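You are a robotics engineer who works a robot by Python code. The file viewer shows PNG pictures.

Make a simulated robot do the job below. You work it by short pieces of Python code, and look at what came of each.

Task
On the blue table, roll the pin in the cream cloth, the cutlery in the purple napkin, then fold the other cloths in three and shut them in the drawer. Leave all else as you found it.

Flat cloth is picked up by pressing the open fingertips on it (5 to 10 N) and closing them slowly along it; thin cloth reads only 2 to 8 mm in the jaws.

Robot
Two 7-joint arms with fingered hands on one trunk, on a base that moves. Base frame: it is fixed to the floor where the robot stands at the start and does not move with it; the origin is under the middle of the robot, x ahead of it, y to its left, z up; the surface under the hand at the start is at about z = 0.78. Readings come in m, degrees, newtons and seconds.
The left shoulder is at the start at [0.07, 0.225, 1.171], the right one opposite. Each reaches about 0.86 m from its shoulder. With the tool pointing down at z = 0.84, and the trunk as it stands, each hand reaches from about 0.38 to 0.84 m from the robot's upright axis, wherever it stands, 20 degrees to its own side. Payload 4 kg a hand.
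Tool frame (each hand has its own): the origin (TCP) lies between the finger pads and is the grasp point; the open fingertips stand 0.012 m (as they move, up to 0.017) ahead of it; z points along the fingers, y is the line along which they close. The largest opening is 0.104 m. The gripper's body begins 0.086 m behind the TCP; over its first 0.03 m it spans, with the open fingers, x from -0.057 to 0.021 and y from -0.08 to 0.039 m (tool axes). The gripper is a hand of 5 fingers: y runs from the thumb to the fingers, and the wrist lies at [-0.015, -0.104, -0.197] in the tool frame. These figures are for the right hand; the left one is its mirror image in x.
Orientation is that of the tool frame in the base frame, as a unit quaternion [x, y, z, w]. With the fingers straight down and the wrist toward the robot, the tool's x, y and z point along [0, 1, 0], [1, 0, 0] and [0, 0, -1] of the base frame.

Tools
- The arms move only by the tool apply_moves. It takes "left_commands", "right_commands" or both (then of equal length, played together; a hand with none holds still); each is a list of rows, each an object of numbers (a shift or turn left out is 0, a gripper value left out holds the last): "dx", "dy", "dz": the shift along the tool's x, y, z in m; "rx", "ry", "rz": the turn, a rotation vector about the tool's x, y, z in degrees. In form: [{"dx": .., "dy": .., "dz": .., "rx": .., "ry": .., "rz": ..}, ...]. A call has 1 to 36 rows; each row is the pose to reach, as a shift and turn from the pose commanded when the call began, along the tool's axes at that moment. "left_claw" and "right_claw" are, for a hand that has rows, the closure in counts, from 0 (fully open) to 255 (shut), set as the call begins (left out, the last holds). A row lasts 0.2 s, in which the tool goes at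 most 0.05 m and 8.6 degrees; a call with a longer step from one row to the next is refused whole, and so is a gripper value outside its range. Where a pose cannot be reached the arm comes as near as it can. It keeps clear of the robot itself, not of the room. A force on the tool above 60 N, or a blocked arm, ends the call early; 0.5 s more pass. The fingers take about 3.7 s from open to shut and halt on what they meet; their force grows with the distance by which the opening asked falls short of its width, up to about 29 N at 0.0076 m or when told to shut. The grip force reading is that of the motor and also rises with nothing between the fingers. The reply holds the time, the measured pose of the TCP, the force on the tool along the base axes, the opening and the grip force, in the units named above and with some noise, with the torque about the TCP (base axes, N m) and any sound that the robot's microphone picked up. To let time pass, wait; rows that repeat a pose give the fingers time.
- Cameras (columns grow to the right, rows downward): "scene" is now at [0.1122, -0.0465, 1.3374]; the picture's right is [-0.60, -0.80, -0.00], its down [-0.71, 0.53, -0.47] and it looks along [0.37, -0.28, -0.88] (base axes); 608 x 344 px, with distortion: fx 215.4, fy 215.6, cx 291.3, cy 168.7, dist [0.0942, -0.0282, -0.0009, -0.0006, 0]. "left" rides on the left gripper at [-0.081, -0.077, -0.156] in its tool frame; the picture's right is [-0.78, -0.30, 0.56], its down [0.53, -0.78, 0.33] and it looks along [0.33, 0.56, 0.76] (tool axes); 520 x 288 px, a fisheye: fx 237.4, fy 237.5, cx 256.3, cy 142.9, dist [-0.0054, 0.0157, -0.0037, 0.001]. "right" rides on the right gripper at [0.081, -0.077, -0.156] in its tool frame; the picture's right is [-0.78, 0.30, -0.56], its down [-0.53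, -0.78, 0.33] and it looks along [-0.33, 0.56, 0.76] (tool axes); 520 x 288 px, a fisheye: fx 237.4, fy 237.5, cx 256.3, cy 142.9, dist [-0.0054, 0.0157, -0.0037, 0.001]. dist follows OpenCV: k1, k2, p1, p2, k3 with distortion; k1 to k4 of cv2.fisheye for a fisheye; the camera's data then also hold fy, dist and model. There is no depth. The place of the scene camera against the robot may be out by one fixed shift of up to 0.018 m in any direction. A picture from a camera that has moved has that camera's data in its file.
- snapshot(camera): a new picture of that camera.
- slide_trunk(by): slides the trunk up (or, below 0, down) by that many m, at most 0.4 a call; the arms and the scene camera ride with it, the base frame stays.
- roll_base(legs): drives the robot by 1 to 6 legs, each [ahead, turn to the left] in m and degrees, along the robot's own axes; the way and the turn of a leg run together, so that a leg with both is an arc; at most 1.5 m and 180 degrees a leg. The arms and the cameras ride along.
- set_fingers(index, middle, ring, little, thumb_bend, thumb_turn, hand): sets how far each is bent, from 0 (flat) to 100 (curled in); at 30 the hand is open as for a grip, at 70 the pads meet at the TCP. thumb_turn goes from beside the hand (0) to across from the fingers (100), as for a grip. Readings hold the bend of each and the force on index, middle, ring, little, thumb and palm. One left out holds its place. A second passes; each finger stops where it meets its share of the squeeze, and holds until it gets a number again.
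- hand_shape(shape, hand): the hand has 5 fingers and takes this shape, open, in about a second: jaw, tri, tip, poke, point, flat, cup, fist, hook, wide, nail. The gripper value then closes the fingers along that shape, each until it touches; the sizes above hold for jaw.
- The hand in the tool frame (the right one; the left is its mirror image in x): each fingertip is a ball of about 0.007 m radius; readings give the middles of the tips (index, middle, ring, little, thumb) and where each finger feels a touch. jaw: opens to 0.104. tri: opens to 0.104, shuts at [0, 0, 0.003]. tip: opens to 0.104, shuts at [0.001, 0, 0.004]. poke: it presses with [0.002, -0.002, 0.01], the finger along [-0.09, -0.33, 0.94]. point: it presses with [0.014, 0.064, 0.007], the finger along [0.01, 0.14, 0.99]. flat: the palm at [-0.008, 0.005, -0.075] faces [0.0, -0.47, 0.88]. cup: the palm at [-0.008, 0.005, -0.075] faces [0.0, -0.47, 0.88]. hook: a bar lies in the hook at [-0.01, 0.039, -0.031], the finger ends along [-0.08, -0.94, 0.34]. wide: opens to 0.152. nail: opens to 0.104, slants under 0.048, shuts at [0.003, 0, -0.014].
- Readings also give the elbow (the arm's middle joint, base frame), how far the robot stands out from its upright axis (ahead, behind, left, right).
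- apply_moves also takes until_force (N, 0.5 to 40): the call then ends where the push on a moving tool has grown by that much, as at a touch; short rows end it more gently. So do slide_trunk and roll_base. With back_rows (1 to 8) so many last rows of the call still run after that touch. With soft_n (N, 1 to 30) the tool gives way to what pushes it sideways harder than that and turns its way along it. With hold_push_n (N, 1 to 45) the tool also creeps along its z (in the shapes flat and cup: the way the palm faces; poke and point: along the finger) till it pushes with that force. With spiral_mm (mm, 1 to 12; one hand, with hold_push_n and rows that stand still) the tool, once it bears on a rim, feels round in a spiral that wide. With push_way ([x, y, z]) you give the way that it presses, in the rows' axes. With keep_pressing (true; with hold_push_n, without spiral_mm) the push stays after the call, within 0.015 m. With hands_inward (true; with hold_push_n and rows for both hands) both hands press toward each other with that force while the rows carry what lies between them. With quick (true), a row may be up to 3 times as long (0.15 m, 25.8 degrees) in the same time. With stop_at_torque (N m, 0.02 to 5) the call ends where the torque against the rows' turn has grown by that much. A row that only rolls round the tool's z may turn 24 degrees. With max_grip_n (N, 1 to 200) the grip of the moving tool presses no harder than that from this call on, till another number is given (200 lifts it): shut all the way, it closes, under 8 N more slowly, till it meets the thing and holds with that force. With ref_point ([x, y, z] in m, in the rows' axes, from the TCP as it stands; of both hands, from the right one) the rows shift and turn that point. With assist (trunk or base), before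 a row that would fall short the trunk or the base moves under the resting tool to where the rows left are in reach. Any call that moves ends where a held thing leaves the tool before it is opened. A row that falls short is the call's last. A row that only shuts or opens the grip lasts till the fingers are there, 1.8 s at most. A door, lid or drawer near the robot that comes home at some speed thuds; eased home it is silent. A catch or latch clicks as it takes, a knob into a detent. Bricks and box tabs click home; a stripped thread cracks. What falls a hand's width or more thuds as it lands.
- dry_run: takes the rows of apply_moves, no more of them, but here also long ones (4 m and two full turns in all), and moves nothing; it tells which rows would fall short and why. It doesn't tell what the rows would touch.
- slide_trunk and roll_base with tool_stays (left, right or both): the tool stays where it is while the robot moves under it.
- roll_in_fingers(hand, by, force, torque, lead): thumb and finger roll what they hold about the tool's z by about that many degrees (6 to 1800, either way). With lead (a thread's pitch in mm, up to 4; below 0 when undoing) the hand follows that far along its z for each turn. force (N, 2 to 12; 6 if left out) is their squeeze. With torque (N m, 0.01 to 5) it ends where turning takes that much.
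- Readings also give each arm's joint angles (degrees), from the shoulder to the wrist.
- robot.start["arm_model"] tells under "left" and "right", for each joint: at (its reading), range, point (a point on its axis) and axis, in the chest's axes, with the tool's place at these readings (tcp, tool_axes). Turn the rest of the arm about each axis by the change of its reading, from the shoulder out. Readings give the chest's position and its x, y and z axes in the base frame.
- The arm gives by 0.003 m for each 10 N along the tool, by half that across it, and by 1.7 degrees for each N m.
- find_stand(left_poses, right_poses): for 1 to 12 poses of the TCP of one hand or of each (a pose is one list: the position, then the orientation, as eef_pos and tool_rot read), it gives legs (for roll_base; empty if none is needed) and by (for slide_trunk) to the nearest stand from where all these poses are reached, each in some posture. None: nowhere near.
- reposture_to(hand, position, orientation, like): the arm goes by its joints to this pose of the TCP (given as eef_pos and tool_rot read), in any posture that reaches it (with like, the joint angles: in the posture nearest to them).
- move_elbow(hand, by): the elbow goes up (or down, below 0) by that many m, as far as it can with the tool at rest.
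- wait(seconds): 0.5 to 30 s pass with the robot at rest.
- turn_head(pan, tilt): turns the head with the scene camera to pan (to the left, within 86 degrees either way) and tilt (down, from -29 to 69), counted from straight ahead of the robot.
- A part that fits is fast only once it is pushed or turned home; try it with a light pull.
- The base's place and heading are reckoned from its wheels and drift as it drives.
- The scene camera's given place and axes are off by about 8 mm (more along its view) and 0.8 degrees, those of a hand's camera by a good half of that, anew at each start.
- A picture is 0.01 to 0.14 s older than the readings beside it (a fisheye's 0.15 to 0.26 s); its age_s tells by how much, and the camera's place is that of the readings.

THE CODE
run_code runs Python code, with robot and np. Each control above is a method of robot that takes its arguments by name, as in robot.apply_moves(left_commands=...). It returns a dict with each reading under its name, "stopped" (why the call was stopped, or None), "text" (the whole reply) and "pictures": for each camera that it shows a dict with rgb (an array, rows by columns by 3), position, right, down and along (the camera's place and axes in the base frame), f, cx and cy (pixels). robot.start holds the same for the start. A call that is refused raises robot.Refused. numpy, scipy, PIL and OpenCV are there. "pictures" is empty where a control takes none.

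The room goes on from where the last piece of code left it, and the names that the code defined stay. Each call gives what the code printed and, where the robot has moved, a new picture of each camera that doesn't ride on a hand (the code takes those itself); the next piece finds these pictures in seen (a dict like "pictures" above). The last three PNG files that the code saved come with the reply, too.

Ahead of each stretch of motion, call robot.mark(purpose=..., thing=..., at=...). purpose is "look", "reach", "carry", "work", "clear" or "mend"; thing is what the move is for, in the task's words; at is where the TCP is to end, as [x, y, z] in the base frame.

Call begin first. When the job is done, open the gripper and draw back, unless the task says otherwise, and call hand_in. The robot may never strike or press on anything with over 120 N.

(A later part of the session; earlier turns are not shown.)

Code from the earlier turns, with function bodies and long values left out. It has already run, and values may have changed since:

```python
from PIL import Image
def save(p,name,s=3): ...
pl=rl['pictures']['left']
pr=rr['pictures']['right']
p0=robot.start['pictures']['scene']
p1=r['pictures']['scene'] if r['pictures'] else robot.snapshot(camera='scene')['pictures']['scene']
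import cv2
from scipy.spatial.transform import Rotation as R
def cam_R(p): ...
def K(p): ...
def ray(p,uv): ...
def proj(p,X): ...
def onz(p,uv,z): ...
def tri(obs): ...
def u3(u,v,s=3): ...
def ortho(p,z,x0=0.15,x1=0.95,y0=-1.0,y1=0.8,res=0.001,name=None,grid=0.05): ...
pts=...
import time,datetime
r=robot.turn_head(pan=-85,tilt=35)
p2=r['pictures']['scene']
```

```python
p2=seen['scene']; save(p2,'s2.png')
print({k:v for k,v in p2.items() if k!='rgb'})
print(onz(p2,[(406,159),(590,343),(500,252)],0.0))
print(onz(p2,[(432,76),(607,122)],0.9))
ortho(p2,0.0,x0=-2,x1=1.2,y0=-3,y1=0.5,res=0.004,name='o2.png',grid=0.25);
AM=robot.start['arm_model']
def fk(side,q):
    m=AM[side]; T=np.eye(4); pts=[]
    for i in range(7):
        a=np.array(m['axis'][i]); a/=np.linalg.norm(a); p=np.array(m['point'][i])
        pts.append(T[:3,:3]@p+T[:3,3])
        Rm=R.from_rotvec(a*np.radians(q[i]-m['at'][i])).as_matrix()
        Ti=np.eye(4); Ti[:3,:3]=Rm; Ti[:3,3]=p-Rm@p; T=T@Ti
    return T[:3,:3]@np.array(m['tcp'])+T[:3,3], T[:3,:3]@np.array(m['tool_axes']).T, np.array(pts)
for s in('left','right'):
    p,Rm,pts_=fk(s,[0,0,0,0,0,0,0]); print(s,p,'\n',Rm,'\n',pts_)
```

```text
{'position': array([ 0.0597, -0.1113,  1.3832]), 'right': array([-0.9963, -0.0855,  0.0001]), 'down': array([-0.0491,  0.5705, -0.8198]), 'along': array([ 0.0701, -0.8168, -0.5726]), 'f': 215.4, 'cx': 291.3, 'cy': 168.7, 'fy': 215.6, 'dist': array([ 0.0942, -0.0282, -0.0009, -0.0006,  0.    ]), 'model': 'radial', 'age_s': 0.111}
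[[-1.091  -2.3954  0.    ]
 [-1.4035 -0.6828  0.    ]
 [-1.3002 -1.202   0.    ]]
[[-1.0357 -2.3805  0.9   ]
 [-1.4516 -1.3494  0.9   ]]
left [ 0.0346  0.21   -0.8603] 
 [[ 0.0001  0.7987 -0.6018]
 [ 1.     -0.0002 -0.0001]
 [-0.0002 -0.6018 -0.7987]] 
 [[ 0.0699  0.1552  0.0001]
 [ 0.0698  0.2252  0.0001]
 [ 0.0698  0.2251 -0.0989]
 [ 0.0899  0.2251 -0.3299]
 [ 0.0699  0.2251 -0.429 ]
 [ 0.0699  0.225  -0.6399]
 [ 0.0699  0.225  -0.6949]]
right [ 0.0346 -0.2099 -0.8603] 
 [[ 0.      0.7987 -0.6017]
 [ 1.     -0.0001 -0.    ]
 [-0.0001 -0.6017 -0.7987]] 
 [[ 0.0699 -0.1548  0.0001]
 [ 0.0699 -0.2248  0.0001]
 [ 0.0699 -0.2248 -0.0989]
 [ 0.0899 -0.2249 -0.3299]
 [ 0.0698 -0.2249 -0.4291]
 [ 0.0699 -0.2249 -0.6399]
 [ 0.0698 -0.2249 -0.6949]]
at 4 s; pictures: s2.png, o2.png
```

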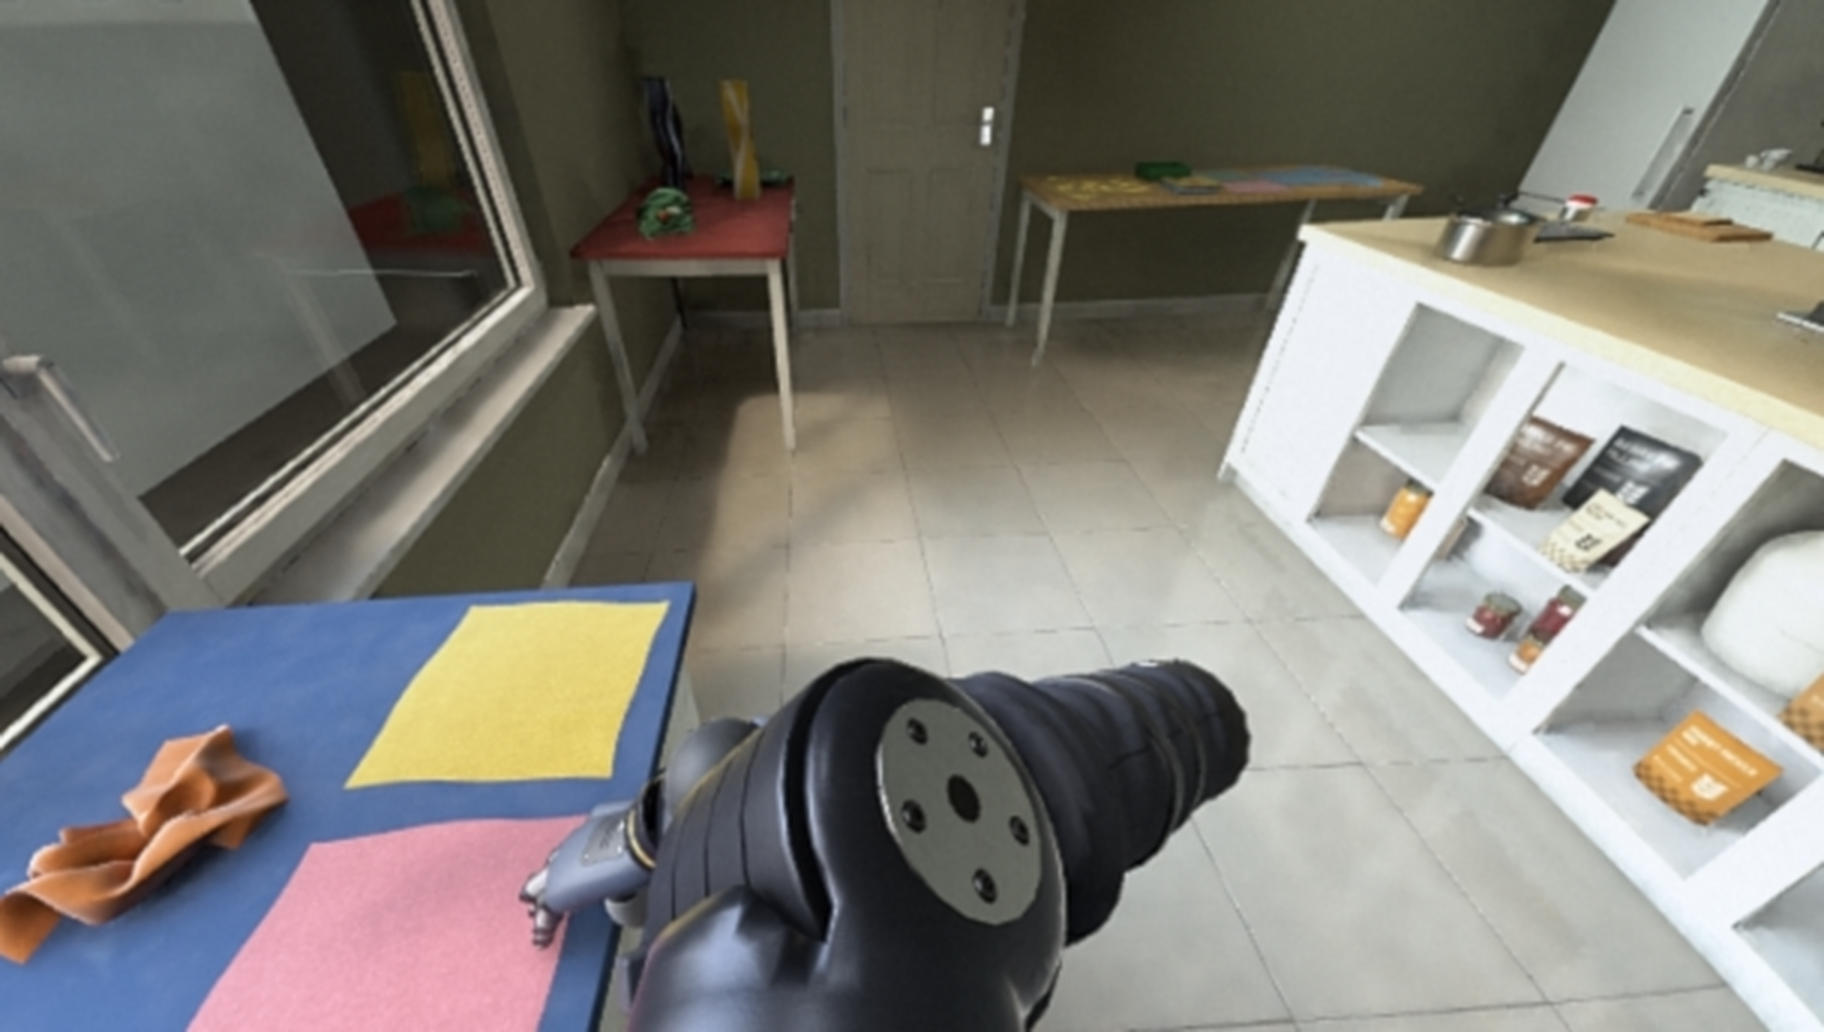

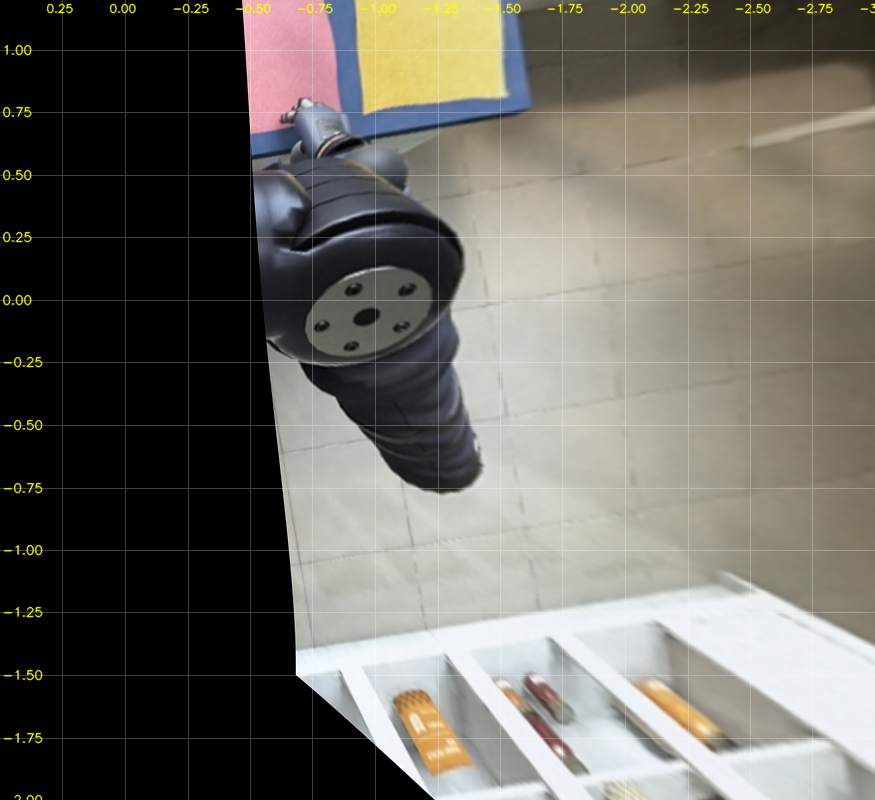

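```python
S=dict(r)   # last readings
def upd(res):
    global S
    for k,v in res.items():
        if k not in('pictures',): S[k]=v
    return res
def pose(side): return np.array(S[side+'_eef_pos'],float), R.from_quat(S[side+'_tool_rot'])
R0=R.from_matrix(np.array([[0,1,0],[1,0,0],[0,0,-1]]).T)
def rot(yaw=0,pitch=0,roll=0):
    # yaw: heading of tool y (deg, base); pitch>0: tool z tips toward +y (forward); roll: about the heading
    return R.from_euler('z',yaw,degrees=True)*R.from_euler('y',-pitch,degrees=True)*R.from_euler('x',roll,degrees=True)*R0
def rel(p0,r0,p,rr):
    d=r0.inv().apply(np.array(p)-p0); w=(r0.inv()*rr).as_rotvec(degrees=True)
    return dict(dx=float(d[0]),dy=float(d[1]),dz=float(d[2]),rx=float(w[0]),ry=float(w[1]),rz=float(w[2]))
def dry(**kw):
    a={}
    for side,wp in kw.items():
        p0,r0=pose(side); a[side+'_commands']=[rel(p0,r0,p,q) for p,q in wp]
    try: return robot.dry_run(**a)['text']
    except robot.Refused as e: return 'REFUSED '+str(e)
print(rot(0,30).apply([0,0,1]))
zt=0.785
print(dry(left=[([0.5,0.2,0.9],rot(0)),([0.42,0.28,zt],rot(0)),([0.38,0.28,zt],rot(0)),([0.34,0.28,zt],rot(0)),([0.30,0.28,zt],rot(0))]))
print(dry(right=[([0.45,-0.1,0.9],rot(15)),([0.45,0.06,zt],rot(15)),([0.42,0.06,zt],rot(15)),([0.38,0.06,zt],rot(15)),([0.34,0.06,zt],rot(15))]))
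print(dry(right=[([0.45,-0.1,0.9],rot(0)),([0.45,0.0,zt],rot(0)),([0.42,0.06,zt],rot(0)),([0.38,0.06,zt],rot(0)),([0.34,0.06,zt],rot(0))]))
print(dry(right=[([0.45,-0.16,0.9],rot(0)),([0.5,-0.16,zt],rot(0,45)),([0.52,-0.16,zt],rot(0,0)),([0.54,-0.16,zt],rot(0,-30)),([0.55,-0.16,zt],rot(0,-45)),([0.55,-0.16,zt],rot(0,-60)),([0.55,-0.16,zt],rot(0,-75))]))
```

```text
[ 0.5    0.    -0.866]
every row is in reach
left fingertips at the last pose, as now bent (base frame): [[0.358, 0.274, 0.782], [0.359, 0.291, 0.781], [0.36, 0.308, 0.785], [0.357, 0.323, 0.804], [0.241, 0.281, 0.783]]
right hand would fall short: row 1, 2 (row 1: joint 4 at its end (1 is at the shoulder); short by 0.298 m and 14.0 degrees; another posture of the arm reaches the last pose; with assist the robot looks for a place from which the rows are in reach)
right fingertips at the last pose, as now bent (base frame): [[0.395, 0.081, 0.782], [0.4, 0.065, 0.781], [0.404, 0.048, 0.785], [0.406, 0.033, 0.804], [0.283, 0.045, 0.783]]
right hand would fall short: row 1, 2 (row 1: joint 4 at its end (1 is at the shoulder); short by 0.301 m and 0.0 degrees; another posture of the arm reaches the last pose; with assist the robot looks for a place from which the rows are in reach)
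right fingertips at the last pose, as now bent (base frame): [[0.398, 0.066, 0.782], [0.399, 0.049, 0.781], [0.399, 0.032, 0.785], [0.397, 0.017, 0.804], [0.281, 0.06, 0.783]]
right hand would fall short: row 1, 2, 7 (row 1: joint 4 at its end (1 is at the shoulder); short by 0.254 m and 0.0 degrees; no clear posture reaches the last pose from here; it does with the base 0.1 m ahead and 0.0 to the left; it does with the tool turned by [5.0, -21.0, -20.0] degrees about the base axes; with assist the robot looks for a place from which the rows are in reach)
right fingertips at the last pose, as now bent (base frame): [[0.562, -0.154, 0.728], [0.561, -0.171, 0.727], [0.565, -0.188, 0.728], [0.583, -0.203, 0.735], [0.533, -0.16, 0.841]]
at 4 s; pictures: scene
```

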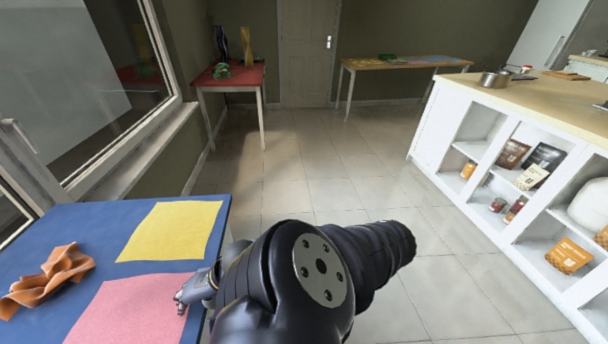

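```python
pre=[([0.40,-0.34,0.82],rot(0)),([0.48,-0.2,0.86],rot(0))]
def d1(s): print(s.split('\n')[0][:400])
for yaw in (0,15,30):
  for y in (-0.1,0.0,0.06,0.12):
    print(yaw,y,end=' '); d1(dry(right=pre+[([0.5,y,0.85],rot(yaw))]+[([x,y,zt],rot(yaw)) for x in (0.46,0.42,0.38,0.34,0.30,0.26)]))
print('far')
for y in (-0.3,-0.15,0.0,0.06):
    print(y,end=' '); d1(dry(right=pre+[([x,y,zt],rot(0)) for x in (0.6,0.64,0.68,0.72,0.76,0.8,0.84)]))
print('pitch')
for x in (0.38,0.45,0.52,0.6):
  for y in (-0.25,-0.15,-0.05):
    print(x,y,end=' '); d1(dry(right=pre+[([x,y,zt],rot(0,a)) for a in (0,45,0,-15,-30,-45,-60,-75)]))
```

```text
0 -0.1 right hand would fall short: row 9 (row 9: the arm would meet the robot's body; short by 0.035 m and 0.0 degrees; the last pose is in reach with the trunk moved by 0.05 m; with assist the robot looks for a place from which the rows are in reach)
0 0.0 right hand would fall short: row 9 (row 9: the arm would meet the robot's body; short by 0.025 m and 0.0 degrees; the last pose is in reach with the trunk moved by 0.05 m; with assist the robot looks for a place from which the rows are in reach)
0 0.06 right hand would fall short: row 9 (row 9: the arm would meet the robot's body; short by 0.025 m and 0.0 degrees; the last pose is in reach with the trunk moved by 0.05 m; with assist the robot looks for a place from which the rows are in reach)
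0 0.12 right hand would fall short: row 9 (row 9: the arm would meet the robot's body; short by 0.025 m and 0.0 degrees; the last pose is in reach with the trunk moved by 0.05 m; with assist the robot looks for a place from which the rows are in reach)
15 -0.1 right hand would fall short: row 9 (row 9: joint 4 at its end (1 is at the shoulder); short by 0.023 m and 0.0 degrees; the last pose is in reach with the trunk moved by 0.05 m; with assist the robot looks for a place from which the rows are in reach)
15 0.0 right hand would fall short: row 9 (row 9: the arm would meet the robot's body; short by 0.019 m and 0.0 degrees; the last pose is in reach with the trunk moved by 0.05 m; with assist the robot looks for a place from which the rows are in reach)
15 0.06 right hand would fall short: row 9 (row 9: the arm would meet the robot's body; short by 0.018 m and 0.0 degrees; the last pose is in reach with the trunk moved by 0.05 m; with assist the robot looks for a place from which the rows are in reach)
15 0.12 right hand would fall short: row 9 (row 9: the arm would meet the robot's body; short by 0.018 m and 0.0 degrees; the last pose is in reach with the trunk moved by 0.05 m; with assist the robot looks for a place from which the rows are in reach)
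30 -0.1 right hand would fall short: row 9 (row 9: joint 4 at its end (1 is at the shoulder); short by 0.023 m and 0.0 degrees; the last pose is in reach with the trunk moved by 0.05 m; with assist the robot looks for a place from which the rows are in reach)
30 0.0 right hand would fall short: row 9 (row 9: the arm would meet the robot's body; short by 0.006 m and 0.0 degrees; the last pose is in reach with the trunk moved by 0.05 m; with assist the robot looks for a place from which the rows are in reach)
30 0.06 right hand would fall short: row 9 (row 9: the arm would meet the robot's body; short by 0.004 m and 0.0 degrees; the last pose is in reach with the trunk moved by 0.05 m; with assist the robot looks for a place from which the rows are in reach)
30 0.12 right hand would fall short: row 9 (row 9: the arm would meet the robot's body; short by 0.004 m and 0.0 degrees; the last pose is in reach with the trunk moved by 0.05 m; with assist the robot looks for a place from which the rows are in reach)
far
-0.3 right hand would fall short: row 8, 9 (row 8: the arm is stretched; short by 0.019 m and 0.0 degrees; no clear posture reaches the last pose from here; it does with the base 0.1 m ahead and 0.0 to the left and the trunk moved by -0.15; with assist the robot looks for a place from which the rows are in reach)
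-0.15 right hand would fall short: row 8, 9 (row 8: the arm is stretched; short by 0.016 m and 0.0 degrees; no clear posture reaches the last pose from here; it does with the base 0.1 m ahead and 0.0 to the left and the trunk moved by -0.15; with assist the robot looks for a place from which the rows are in reach)
0.0 right hand would fall short: row 7, 8, 9 (row 7: the arm is stretched; short by 0.01 m and 0.0 degrees; no clear posture reaches the last pose from here; it does with the base 0.2 m ahead and 0.0 to the left; with assist the robot looks for a place from which the rows are in reach)
0.06 right hand would fall short: row 7, 8, 9 (row 7: the arm is stretched; short by 0.036 m and 0.0 degrees; no clear posture reaches the last pose from here; it does with the base 0.2 m ahead and 0.0 to the left; with assist the robot looks for a place from which the rows are in reach)
pitch
0.38 -0.25 every row is in reach
0.38 -0.15 every row is in reach
0.38 -0.05 every row is in reach
0.45 -0.25 every row is in reach
0.45 -0.15 every row is in reach
0.45 -0.05 every row is in reach
0.52 -0.25 right hand would fall short: row 10 (row 10: the arm is stretched; short by 0.0 m and 5.0 degrees; the last pose is in reach with the trunk moved by -0.05 m; with assist the robot looks for a place from which the rows are in reach)
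0.52 -0.15 right hand would fall short: row 10 (row 10: the arm is stretched; short by 0.0 m and 5.0 degrees; the last pose is in reach with the trunk moved by -0.1 m; with assist the robot looks for a place from which the rows are in reach)
0.52 -0.05 right hand would fall short: row 10 (row 10: the arm is stretched; short by 0.002 m and 10.0 degrees; no clear posture reaches the last pose from here; it does with the base 0.1 m ahead and 0.0 to the left; it does with the tool turned by [5.0, -21.0, -20.0] degrees about the base axes; with assist the robot looks for a place from which the rows are in reach)
0.6 -0.25 right hand would fall short: row 9, 10 (row 9: the arm is stretched; short by 0.002 m and 9.0 degrees; no clear posture reaches the last pose from here; it does with the base 0.2 m ahead and 0.0 to the left; with assist the robot looks for a place from which the rows are in reach)
0.6 -0.15 right hand would fall short: row 9, 10 (row 9: the arm is stretched; short by 0.0 m and 10.0 degrees; no clear posture reaches the last pose from here; it does with the base 0.2 m ahead and 0.0 to the left; with assist the robot looks for a place from which the rows are in reach)
0.6 -0.05 right hand would fall short: row 9, 10 (row 9: the arm is stretched; short by 0.001 m and 15.0 degrees; no clear posture reaches the last pose from here; it does with the base 0.2 m ahead and 0.0 to the left; with assist the robot looks for a place from which the rows are in reach)
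at 4 s; pictures: scene
```

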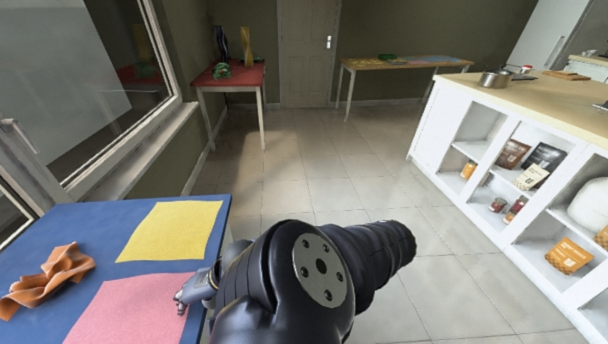

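```python
from scipy.spatial.transform import Slerp
from scipy.interpolate import PchipInterpolator
CMD={}
def cmd(side):
    p,q=pose(side)
    if side in CMD and np.linalg.norm(CMD[side][0]-p)<0.012 and (CMD[side][1].inv()*q).magnitude()<0.1: return CMD[side]
    F=np.array(S[side+'_wrist_force'],float)
    if np.linalg.norm(F)>3:
        Ft=q.inv().apply(F); p=p-q.apply(Ft*np.array([.00015,.00015,.0003]))
    return p,q
def brief(res,sides=('left','right')):
    out='t=%.1f stopped=%s'%(res.get('time_s',-1),res.get('stopped'))
    for s in sides:
        if s+'_eef_pos' in res:
            out+='\n %s pos=%s F=%s open=%.4f grip=%.1f ff=%s'%(s,res[s+'_eef_pos'],res[s+'_wrist_force'],res[s+'_opening'],res[s+'_grasp_force'],res[s+'_finger forces'])
    known=('time_s','left_','right_','trunk travel','robot x','stands out','chest ','head pan')
    ex=[l for l in res['text'].split('\n') if l and not l.startswith(known)]
    if ex: out+='\n NOTE: '+' | '.join(ex)
    print(out)
def densify(start,wps,smooth=True,N=400):
    P=np.array([start[0]]+[np.array(w[0],float) for w in wps]); Q=R.concatenate([start[1]]+[w[1] for w in wps])
    seg=np.array([max(np.linalg.norm(P[i+1]-P[i]),(Q[i].inv()*Q[i+1]).magnitude()*0.2,1e-4) for i in range(len(wps))])
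    return P,Q,seg
def plan(wp,v=0.035,w=6.5,smooth=True,ease=True,n=None):
    # wp: {side:[(pos,rot),...]} equal counts; returns {side:[(pos,rot) per row]}
    D={s:densify(cmd(s),wp[s]) for s in wp}
    seg=np.max([D[s][2] for s in wp],axis=0); t=np.r_[0,np.cumsum(seg)]; t/=t[-1]
    tt=np.linspace(0,1,600); F={}; cost=np.zeros(599)
    for s in wp:
        P,Q,_=D[s]
        fp=PchipInterpolator(t,P) if (smooth and len(t)>2) else (lambda x,P=P:np.stack([np.interp(x,t,P[:,i]) for i in range(3)],-1))
        fq=Slerp(t,Q); F[s]=(fp,fq); pp=fp(tt); qq=fq(tt)
        cost=np.maximum(cost,np.maximum(np.linalg.norm(np.diff(pp,axis=0),axis=1)/v,np.degrees((qq[:-1].inv()*qq[1:]).magnitude())/w))
    c=np.r_[0,np.cumsum(cost+1e-9)]; L=c[-1]
    if n is None: n=max(1,int(np.ceil(L+(1.5 if ease and L>1.5 else 0))))
    wt=np.ones(n)
    if ease and n>=4: wt[0]=0.55; wt[-1]=0.35; wt[-2]=0.75
    sN=np.cumsum(wt)/wt.sum()*L; ts=np.clip(np.interp(sN,c,tt),0,1); ts[-1]=1
    return {s:[(F[s][0](x),F[s][1](x)) for x in ts] for s in wp}
def send(rows,quiet=False,**kw):
    n=len(next(iter(rows.values()))); res=None
    for i in range(0,n,36):
        a=dict(kw)
        for s in rows:
            p0,r0=cmd(s); a[s+'_commands']=[rel(p0,r0,p,q) for p,q in rows[s][i:i+36]]
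        res=upd(robot.apply_moves(**a))
        clean=res['stopped'] is None and 'hold_push_n' not in kw and 'soft_n' not in kw and 'short' not in res['text']
        for s in rows:
            if clean: CMD[s]=(np.array(rows[s][i:i+36][-1][0]),rows[s][i:i+36][-1][1])
            else: CMD.pop(s,None)
        if res['stopped']: break
    if not quiet: brief(res,list(rows))
    return res
def check(rows):
    n=len(next(iter(rows.values()))); idx=np.unique(np.round(np.linspace(0,n-1,min(n,36))).astype(int))
    a={s+'_commands':[rel(*cmd(s),*rows[s][i]) for i in idx] for s in rows}
    return robot.dry_run(**a)['text']
def go(left=None,right=None,v=0.035,w=6.5,smooth=True,ease=True,n=None,hold=0,chk=True,**kw):
    wp={s:x for s,x in(('left',left),('right',right)) if x}
    rows=plan(wp,v,w,smooth,ease,n)
    for s in rows: rows[s]+= [rows[s][-1]]*hold
    if chk:
        t=check(rows)
        if 'fall short' in t: raise RuntimeError(t)
    return send(rows,**kw)
def base(legs,**kw):
    res=upd(robot.roll_base(legs=legs,**kw)); CMD.clear(); brief(res); print(res['robot x, y, heading']); return res
def head(pan,tilt):
    upd(robot.turn_head(pan=pan,tilt=tilt)); return snap('scene')
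def snap(c): return robot.snapshot(camera=c)['pictures'][c]
def simlegs(legs,st=None):
    x,y,h=st if st is not None else S['robot x, y, heading']; h=np.radians(h)
    for d,a in legs:
        a=np.radians(a)
        if abs(a)<1e-6: x+=d*np.cos(h); y+=d*np.sin(h)
        else: x+=d/a*(np.sin(h+a)-np.sin(h)); y-=d/a*(np.cos(h+a)-np.cos(h))
        h+=a
    return np.array([x,y,np.degrees(h)])
robot.mark(purpose='reach',thing='pin',at=[0.42,0.36,0.95])
go(left=[([0.54,0.15,1.06],rot(0)),([0.42,0.36,0.95],rot(0))],right=[([0.36,-0.34,0.84],rot(0)),([0.42,-0.30,0.90],rot(5))],v=0.045)
print(S['left_joint angles'],S['left_elbow'],S['right_joint angles'],S['right_elbow'],S['chest position'])
legs=[[0,-41],[-0.13,0],[0,51]]
print(simlegs(legs))
base(legs)
p3=head(10,60); save(p3,'s3.png')
ortho(p3,0.772,name='o3.png');
```

```text
t=7.1 stopped=None
 left pos=[0.4204, 0.3606, 0.9495] F=[1.8, -0.4, 1.5] open=0.1037 grip=0.1 ff=[0.0, 0.0, 0.0, 0.0, 0.1, 0.1]
 right pos=[0.42, -0.2997, 0.8999] F=[0.1, -2.1, -0.7] open=0.1037 grip=0.0 ff=[0.0, 0.1, 0.0, 0.0, 0.0, 0.0]
 NOTE: left joints allow a turn about the tool's z of: [210.0, -120.0] | right joints allow a turn about the tool's z of: [40.0, -220.0]
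[62.6, 94.9, -69.0, 133.7, 60.1, -56.8, 49.0] [0.065, 0.555, 1.181] [-1.2, 53.7, 1.0, 136.2, 42.9, -83.5, 31.2] [0.086, -0.491, 0.975] [0.0002, -0.0, 1.17]
[-0.0966  0.0826 10.    ]
t=12.6 stopped=None
 left pos=[0.2652, 0.5041, 0.9499] F=[-1.2, -0.3, -0.2] open=0.1037 grip=0.0 ff=[0.0, 0.1, 0.1, 0.0, 0.0, 0.0]
 right pos=[0.362, -0.1499, 0.9002] F=[0.2, -0.1, 0.2] open=0.1037 grip=0.2 ff=[0.0, 0.0, 0.0, 0.1, 0.0, 0.1]
[-0.097, 0.0829, 8.7]
at 15 s; pictures: scene, s3.png, o3.png
```

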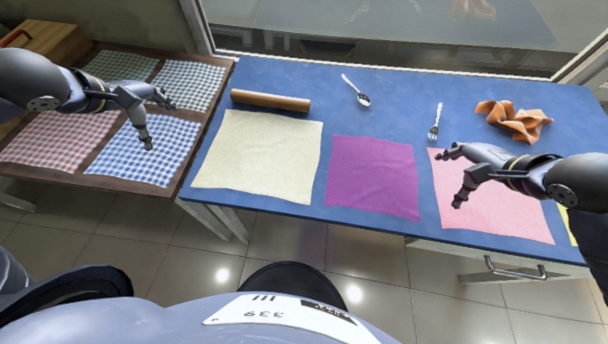

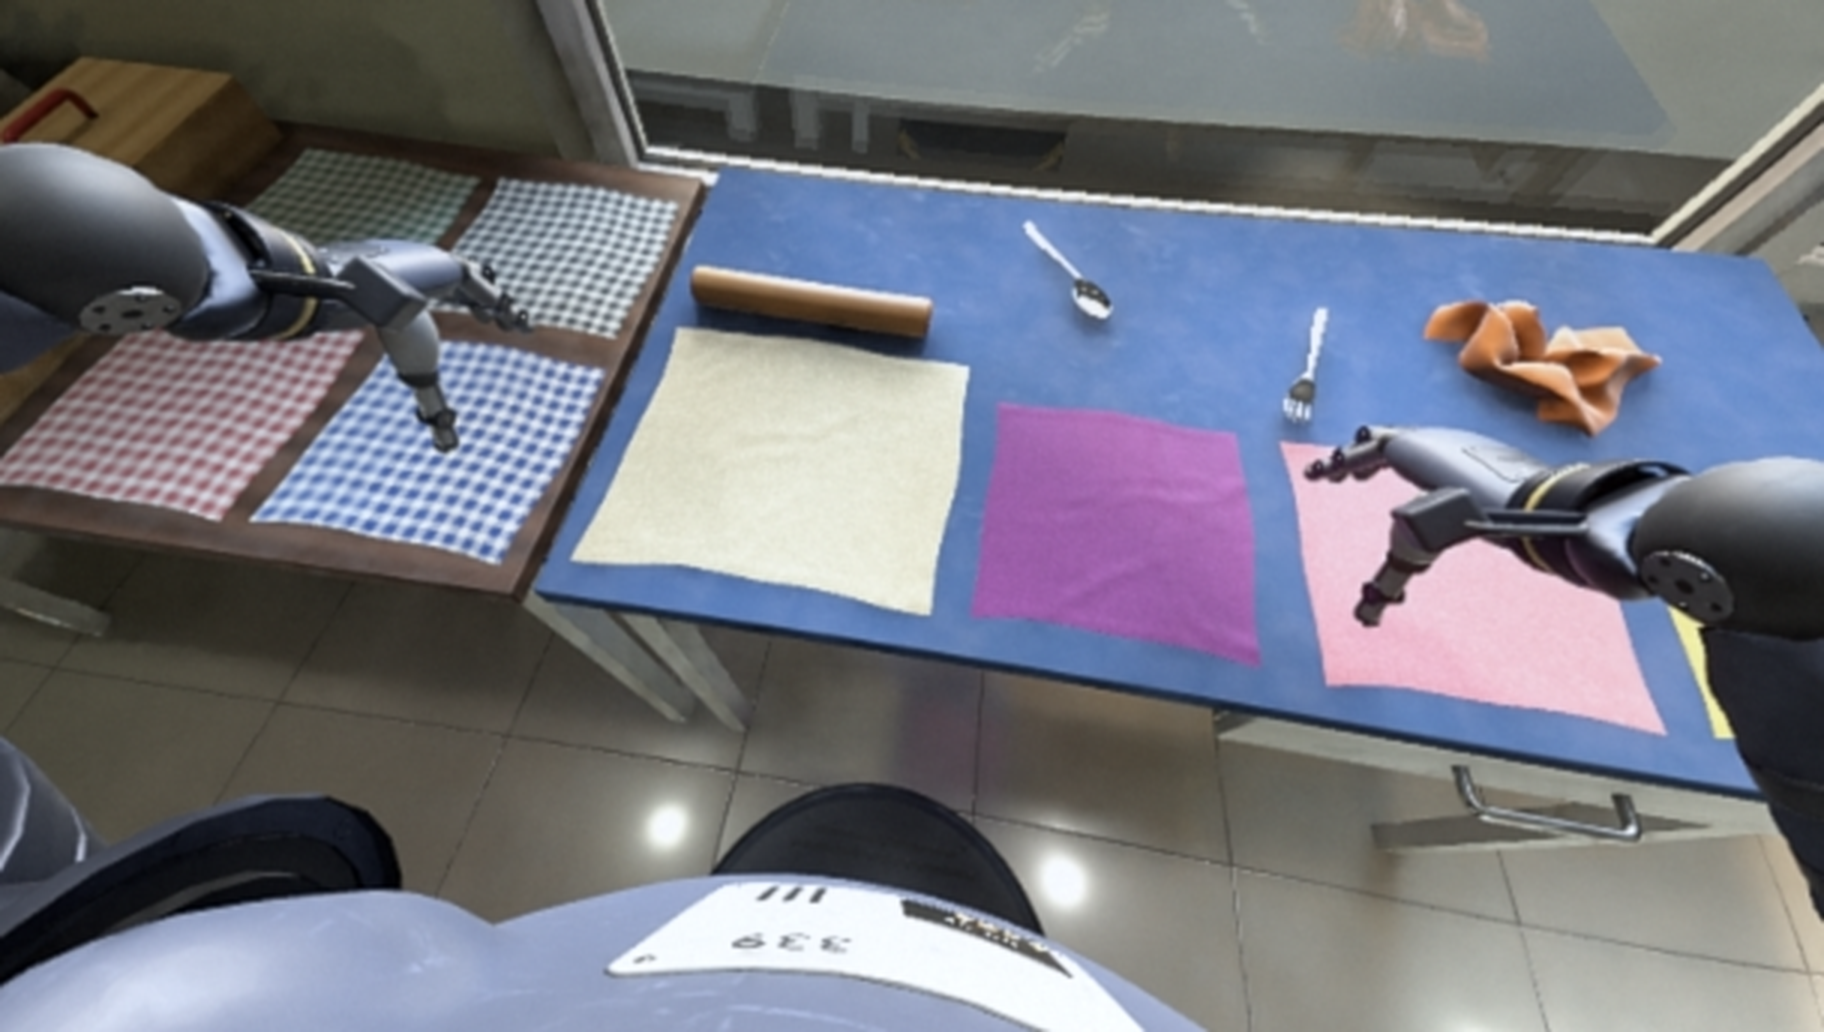

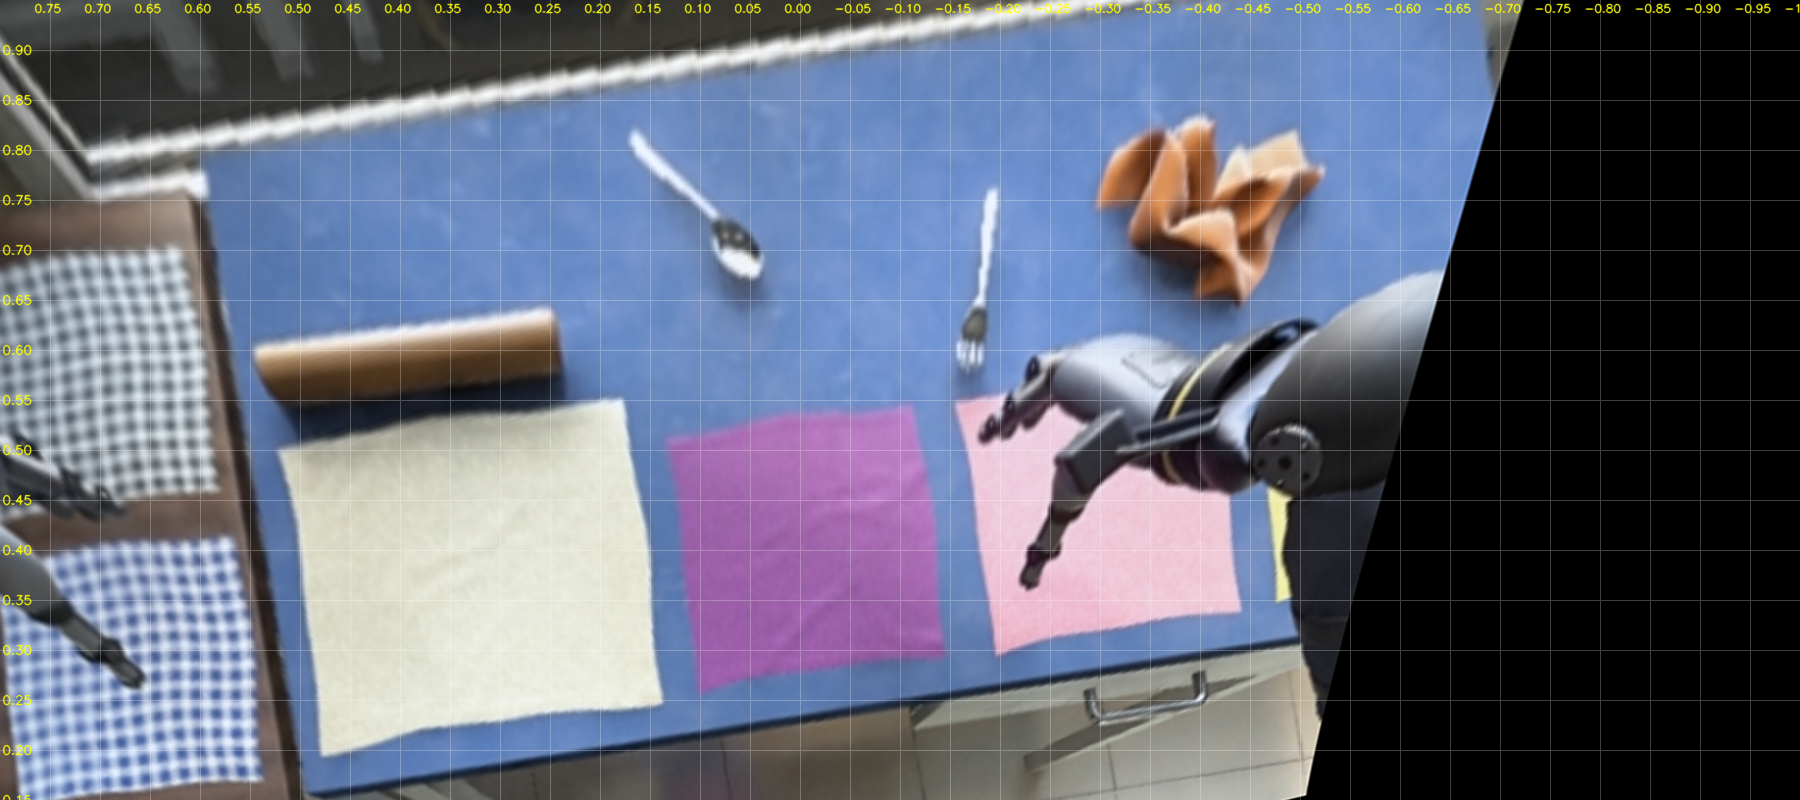

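```python
pl3=snap('left'); pr3=snap('right'); S3=dict(S)
save(pl3,'l3.png'); save(pr3,'r3.png')
def tips(side,st=None):
    st=st or S
    return np.array(st[side+'_eef_pos'])+R.from_quat(st[side+'_tool_rot']).apply(np.array(st[side+'_fingertips']))
def crop(p,box,s=8,marks=None,name=None):
    im=Image.fromarray(p['rgb']).crop(box); im=im.resize((im.width*s,im.height*s),Image.BICUBIC); a=np.array(im)
    if marks is not None:
        for u,v in marks:
            cv2.drawMarker(a,(int(round((u-box[0]+.5)*s-.5)),int(round((v-box[1]+.5)*s-.5))),(0,255,0),cv2.MARKER_CROSS,10,1)
    if name: Image.fromarray(a).save(name)
    return a
a=crop(p3,(120,70,200,170),8,proj(p3,tips('left'))); b=crop(p3,(420,120,500,220),8,proj(p3,tips('right')))
Image.fromarray(np.hstack([a,b])).save('c.png')
print(proj(p3,tips('left')),proj(p3,tips('right')))
```

```text
[[178.2098 106.5787]
 [171.4582 105.7268]
 [164.3113 103.1359]
 [153.1318  96.7462]
 [151.8171 144.0466]] [[443.0104 155.9268]
 [450.7328 156.4403]
 [459.4412 155.9887]
 [473.083  152.4365]
 [461.0417 202.703 ]]
at 15 s; pictures: l3.png, r3.png, c.png
```

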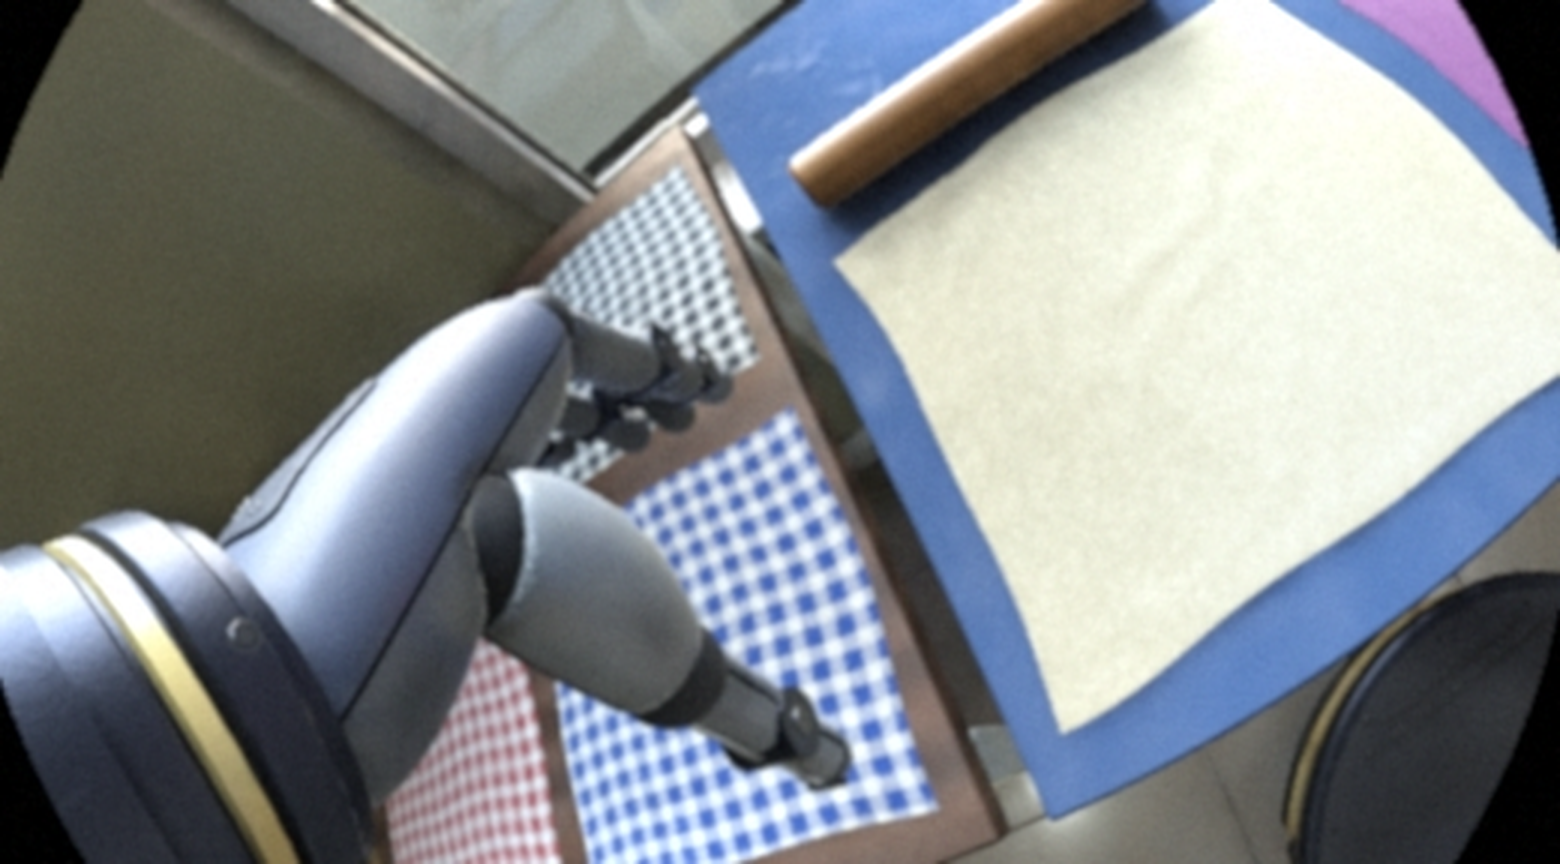

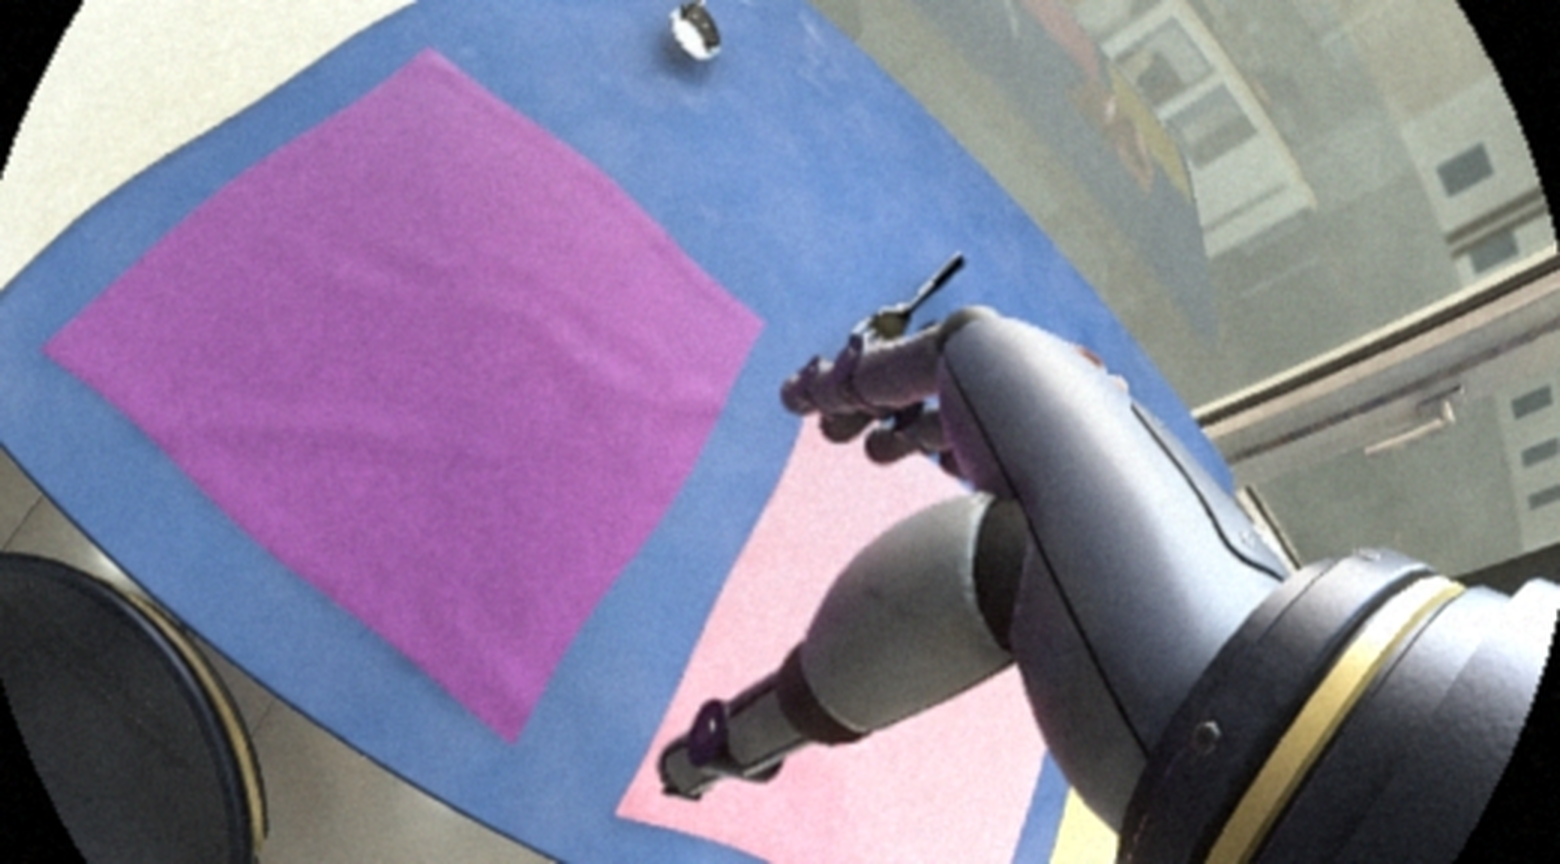

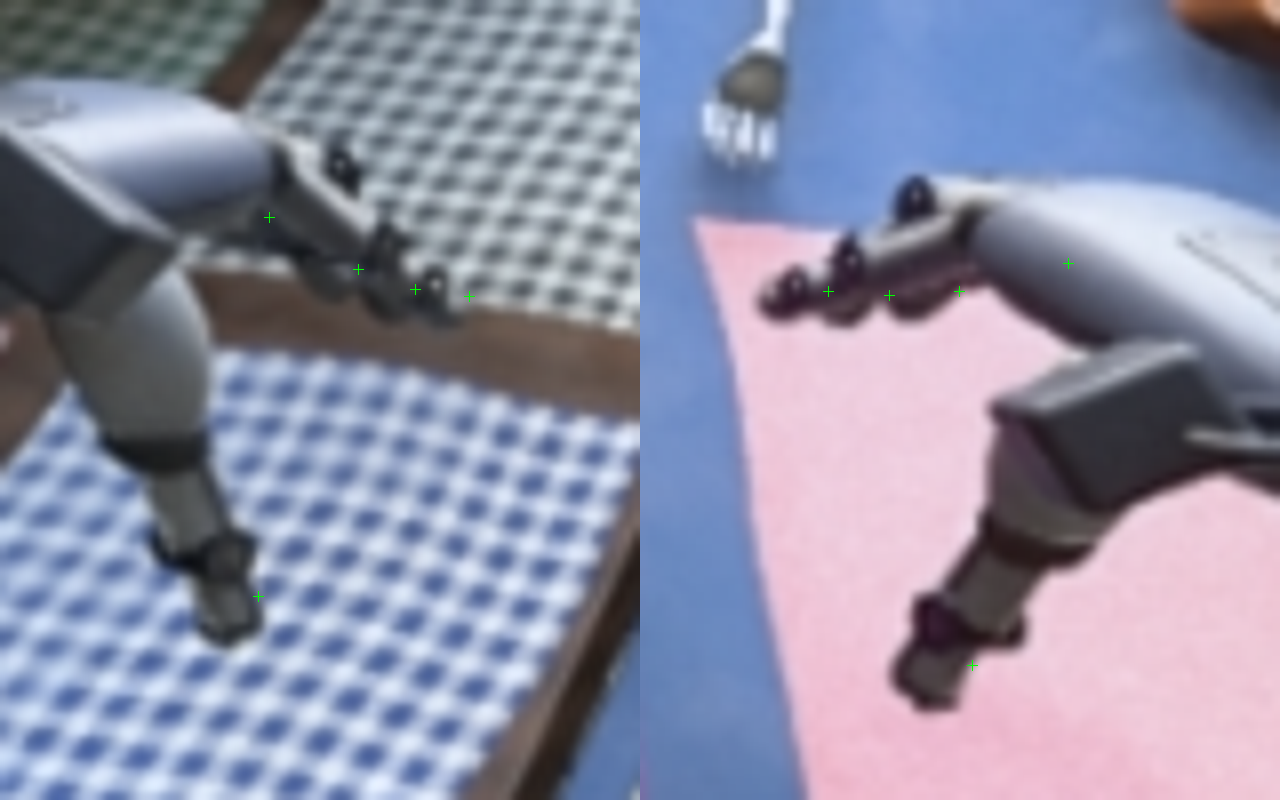

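```python
from scipy.optimize import least_squares
OBS=[] # (picture, camera, stand, heading, name or xyz, uv)
def add(p,c,st,hd,d,s=3):
    for k,uv in d.items(): OBS.append((p,c,st,hd,k,u3(*uv,s)))
add(p3,'scene',1,8.7,dict(cream_fl=(678,326),cream_fr=(969,367),cream_nr=(932,615),cream_nl=(572,560),purple_fl=(1000,403),purple_fr=(1235,433),purple_nr=(1260,666),purple_nl=(973,613),pink_fl=(1281,442),pink_nl=(1326,685),pink_nr=(1666,735),yel_nl=(1716,738)))
add(pl3,'left',1,8.7,dict(cream_fl=(833,261),cream_nl=(1064,735)))
add(pr3,'right',1,8.7,dict(purple_fl=(429,46),purple_fr=(766,323),purple_nr=(514,745),purple_nl=(42,349),pink_nl=(615,816)))
add(p0,'scene',0,0,dict(cream_fr=(376,583),cream_nr=(565,856),purple_fl=(444,591),purple_fr=(674,429),purple_nr=(836,593),purple_nl=(604,810),pink_fl=(709,406),pink_fr=(869,280),pink_nl=(880,558),yel_fl=(899,255),yel_fr=(1035,156),yel_nr=(1197,260),yel_nl=(1058,378)))
add(p1,'scene',0,0,dict(cream_fr=(915,483),cream_nr=(825,757),purple_fl=(939,524),purple_fr=(1186,584),purple_nr=(1178,864),purple_nl=(870,763),pink_fl=(1232,600),pink_fr=(1543,666),pink_nl=(1252,897),yel_fl=(1616,679)))
add(p2,'scene',0,0,dict(yel_fl=(345,788),yel_fr=(471,606),yel_nr=(669,602),yel_nl=(611,778),pink_fr=(311,843)))
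add(pl,'left',0,0,dict(pink_fl=(1181,661),pink_fr=(1426,409),yel_fl=(1462,356),purple_fr=(1128,696),cream_fr=(783,838)))
add(pr,'right',0,0,dict(pink_nl=(360,257),purple_nr=(232,173),pink_fr=(985,163),yel_fl=(1040,205)))
KN=[]
tl=tips('left',S3); tr=tips('right',S3)
for i,uv in zip((0,1,2,4),((440,305),(388,297),(328,279),(229,618))): KN.append((p3,'scene',8.7,tl[i],np.array(u3(*uv,8))+[120,70],1.0))
for i,uv in zip((0,1,2,4),((141,299),(203,304),(272,298),(287,684))): KN.append((p3,'scene',8.7,tr[i],np.array(u3(*uv,8))+[420,120],1.0))
for i,uv in zip((0,1,2,4),((712,381),(672,409),(627,427),(822,760))): KN.append((pl3,'left',8.7,tl[i],np.array(u3(*uv)),2.0))
for i,uv in zip((0,1,2,4),((802,395),(842,420),(886,441),(686,766))): KN.append((pr3,'right',8.7,tr[i],np.array(u3(*uv)),2.0))
S0=robot.start
KN.append((p1,'scene',0,tips('left',S0)[4],np.array(u3(1357,255)),1.0))
KN.append((p0,'scene',0,tips('left',S0)[4],np.array(u3(402,84)),1.0))
KN.append((p1,'scene',0,tips('right',S0)[0],np.array(u3(1477,935)),1.0))
def corr(p,c,hd,cal):
    o={'scene':0,'left':6,'right':12}[c]; Rc=cam_R(p)
    U,_,Vt=np.linalg.svd(Rc); Rc=U@Vt
    q=dict(p); q['position']=np.array(p['position'])+cal[o+3:o+6]@Rc
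    if c=='scene': q['position']=q['position']+R.from_euler('z',hd,degrees=True).apply(cal[18:21])
    Rn=R.from_rotvec(cal[o:o+3]).as_matrix()@Rc
    q['right'],q['down'],q['along']=Rn; return q
def solve(zprior=(0.775,0.02),nst=2):
    names=sorted({o[4] for o in OBS})
    x0=[]
    for n in names:
        o=[o for o in OBS if o[4]==n][0]; x0+=list(onz(o[0],o[5],0.772)[0][:2])
    x0=np.r_[np.zeros(21),0.772,np.zeros(3*(nst-1)),x0]; k0=22+3*(nst-1)
    sig=np.r_[[.008]*3,[.005,.005,.008],[.005]*3,[.003,.003,.005],[.005]*3,[.003,.003,.005],[.008]*3]
    def f(x):
        res=[]; cache={}
        for p,c,st,hd,k,uv in OBS:
            if id(p) not in cache: cache[id(p)]=corr(p,c,hd,x[:21])
            i=names.index(k); X=np.r_[x[k0+2*i:k0+2*i+2],x[21]]
            if st>0:
                d=x[22+3*(st-1):25+3*(st-1)]; X=R.from_euler('z',d[2]).apply(X)+[d[0],d[1],0]
            res+=list((proj(cache[id(p)],X)[0]-uv)/0.6)
        for p,c,hd,X,uv,s in KN:
            if id(p) not in cache: cache[id(p)]=corr(p,c,hd,x[:21])
            res+=list((proj(cache[id(p)],X)[0]-uv)/s)
        return np.r_[res,x[:21]/sig,(x[21]-zprior[0])/zprior[1],x[22:k0]/0.02]
    s=least_squares(f,x0,loss='soft_l1')
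    return s,names,k0
s,names,k0=solve()
CAL=s.x[:21].copy(); print(CAL.reshape(7,3),'z',s.x[21],'odo',s.x[22:25]); 
print('rms',np.sqrt(np.mean(s.fun[:2*len(OBS)]**2))*0.6, s.fun[2*len(OBS):2*len(OBS)+2*len(KN)].round(1))
cov=np.linalg.inv(s.jac.T@s.jac); print('sd z',np.sqrt(cov[21,21]))
```

```text
[[ 0.0077 -0.0035 -0.0004]
 [ 0.0053 -0.0021  0.0042]
 [-0.004  -0.0159  0.0054]
 [ 0.0041  0.002  -0.0021]
 [-0.003  -0.0006  0.0044]
 [ 0.0006 -0.0004 -0.0035]
 [ 0.0006 -0.0015  0.0102]] z 0.7805540335004523 odo [ 0.0002  0.0014 -0.008 ]
rms 0.2824062024888186 [ 0.4  0.5  0.2  0.6  0.5  0.3  0.4 -0.9  0.3  0.5  0.1  0.4  0.   0.7 -1.  -1.2  0.1  0.5  0.2  0.9  0.4  1.1 -0.7 -0.2  0.  -0.2 -0.1  0.6 -0.2  0.8  0.3
 -0.3  0.2 -1.6 -1.5 -0.6  0.4  0.5]
sd z 0.001905933121837499
at 15 s; pictures: none, as the robot has not moved
```

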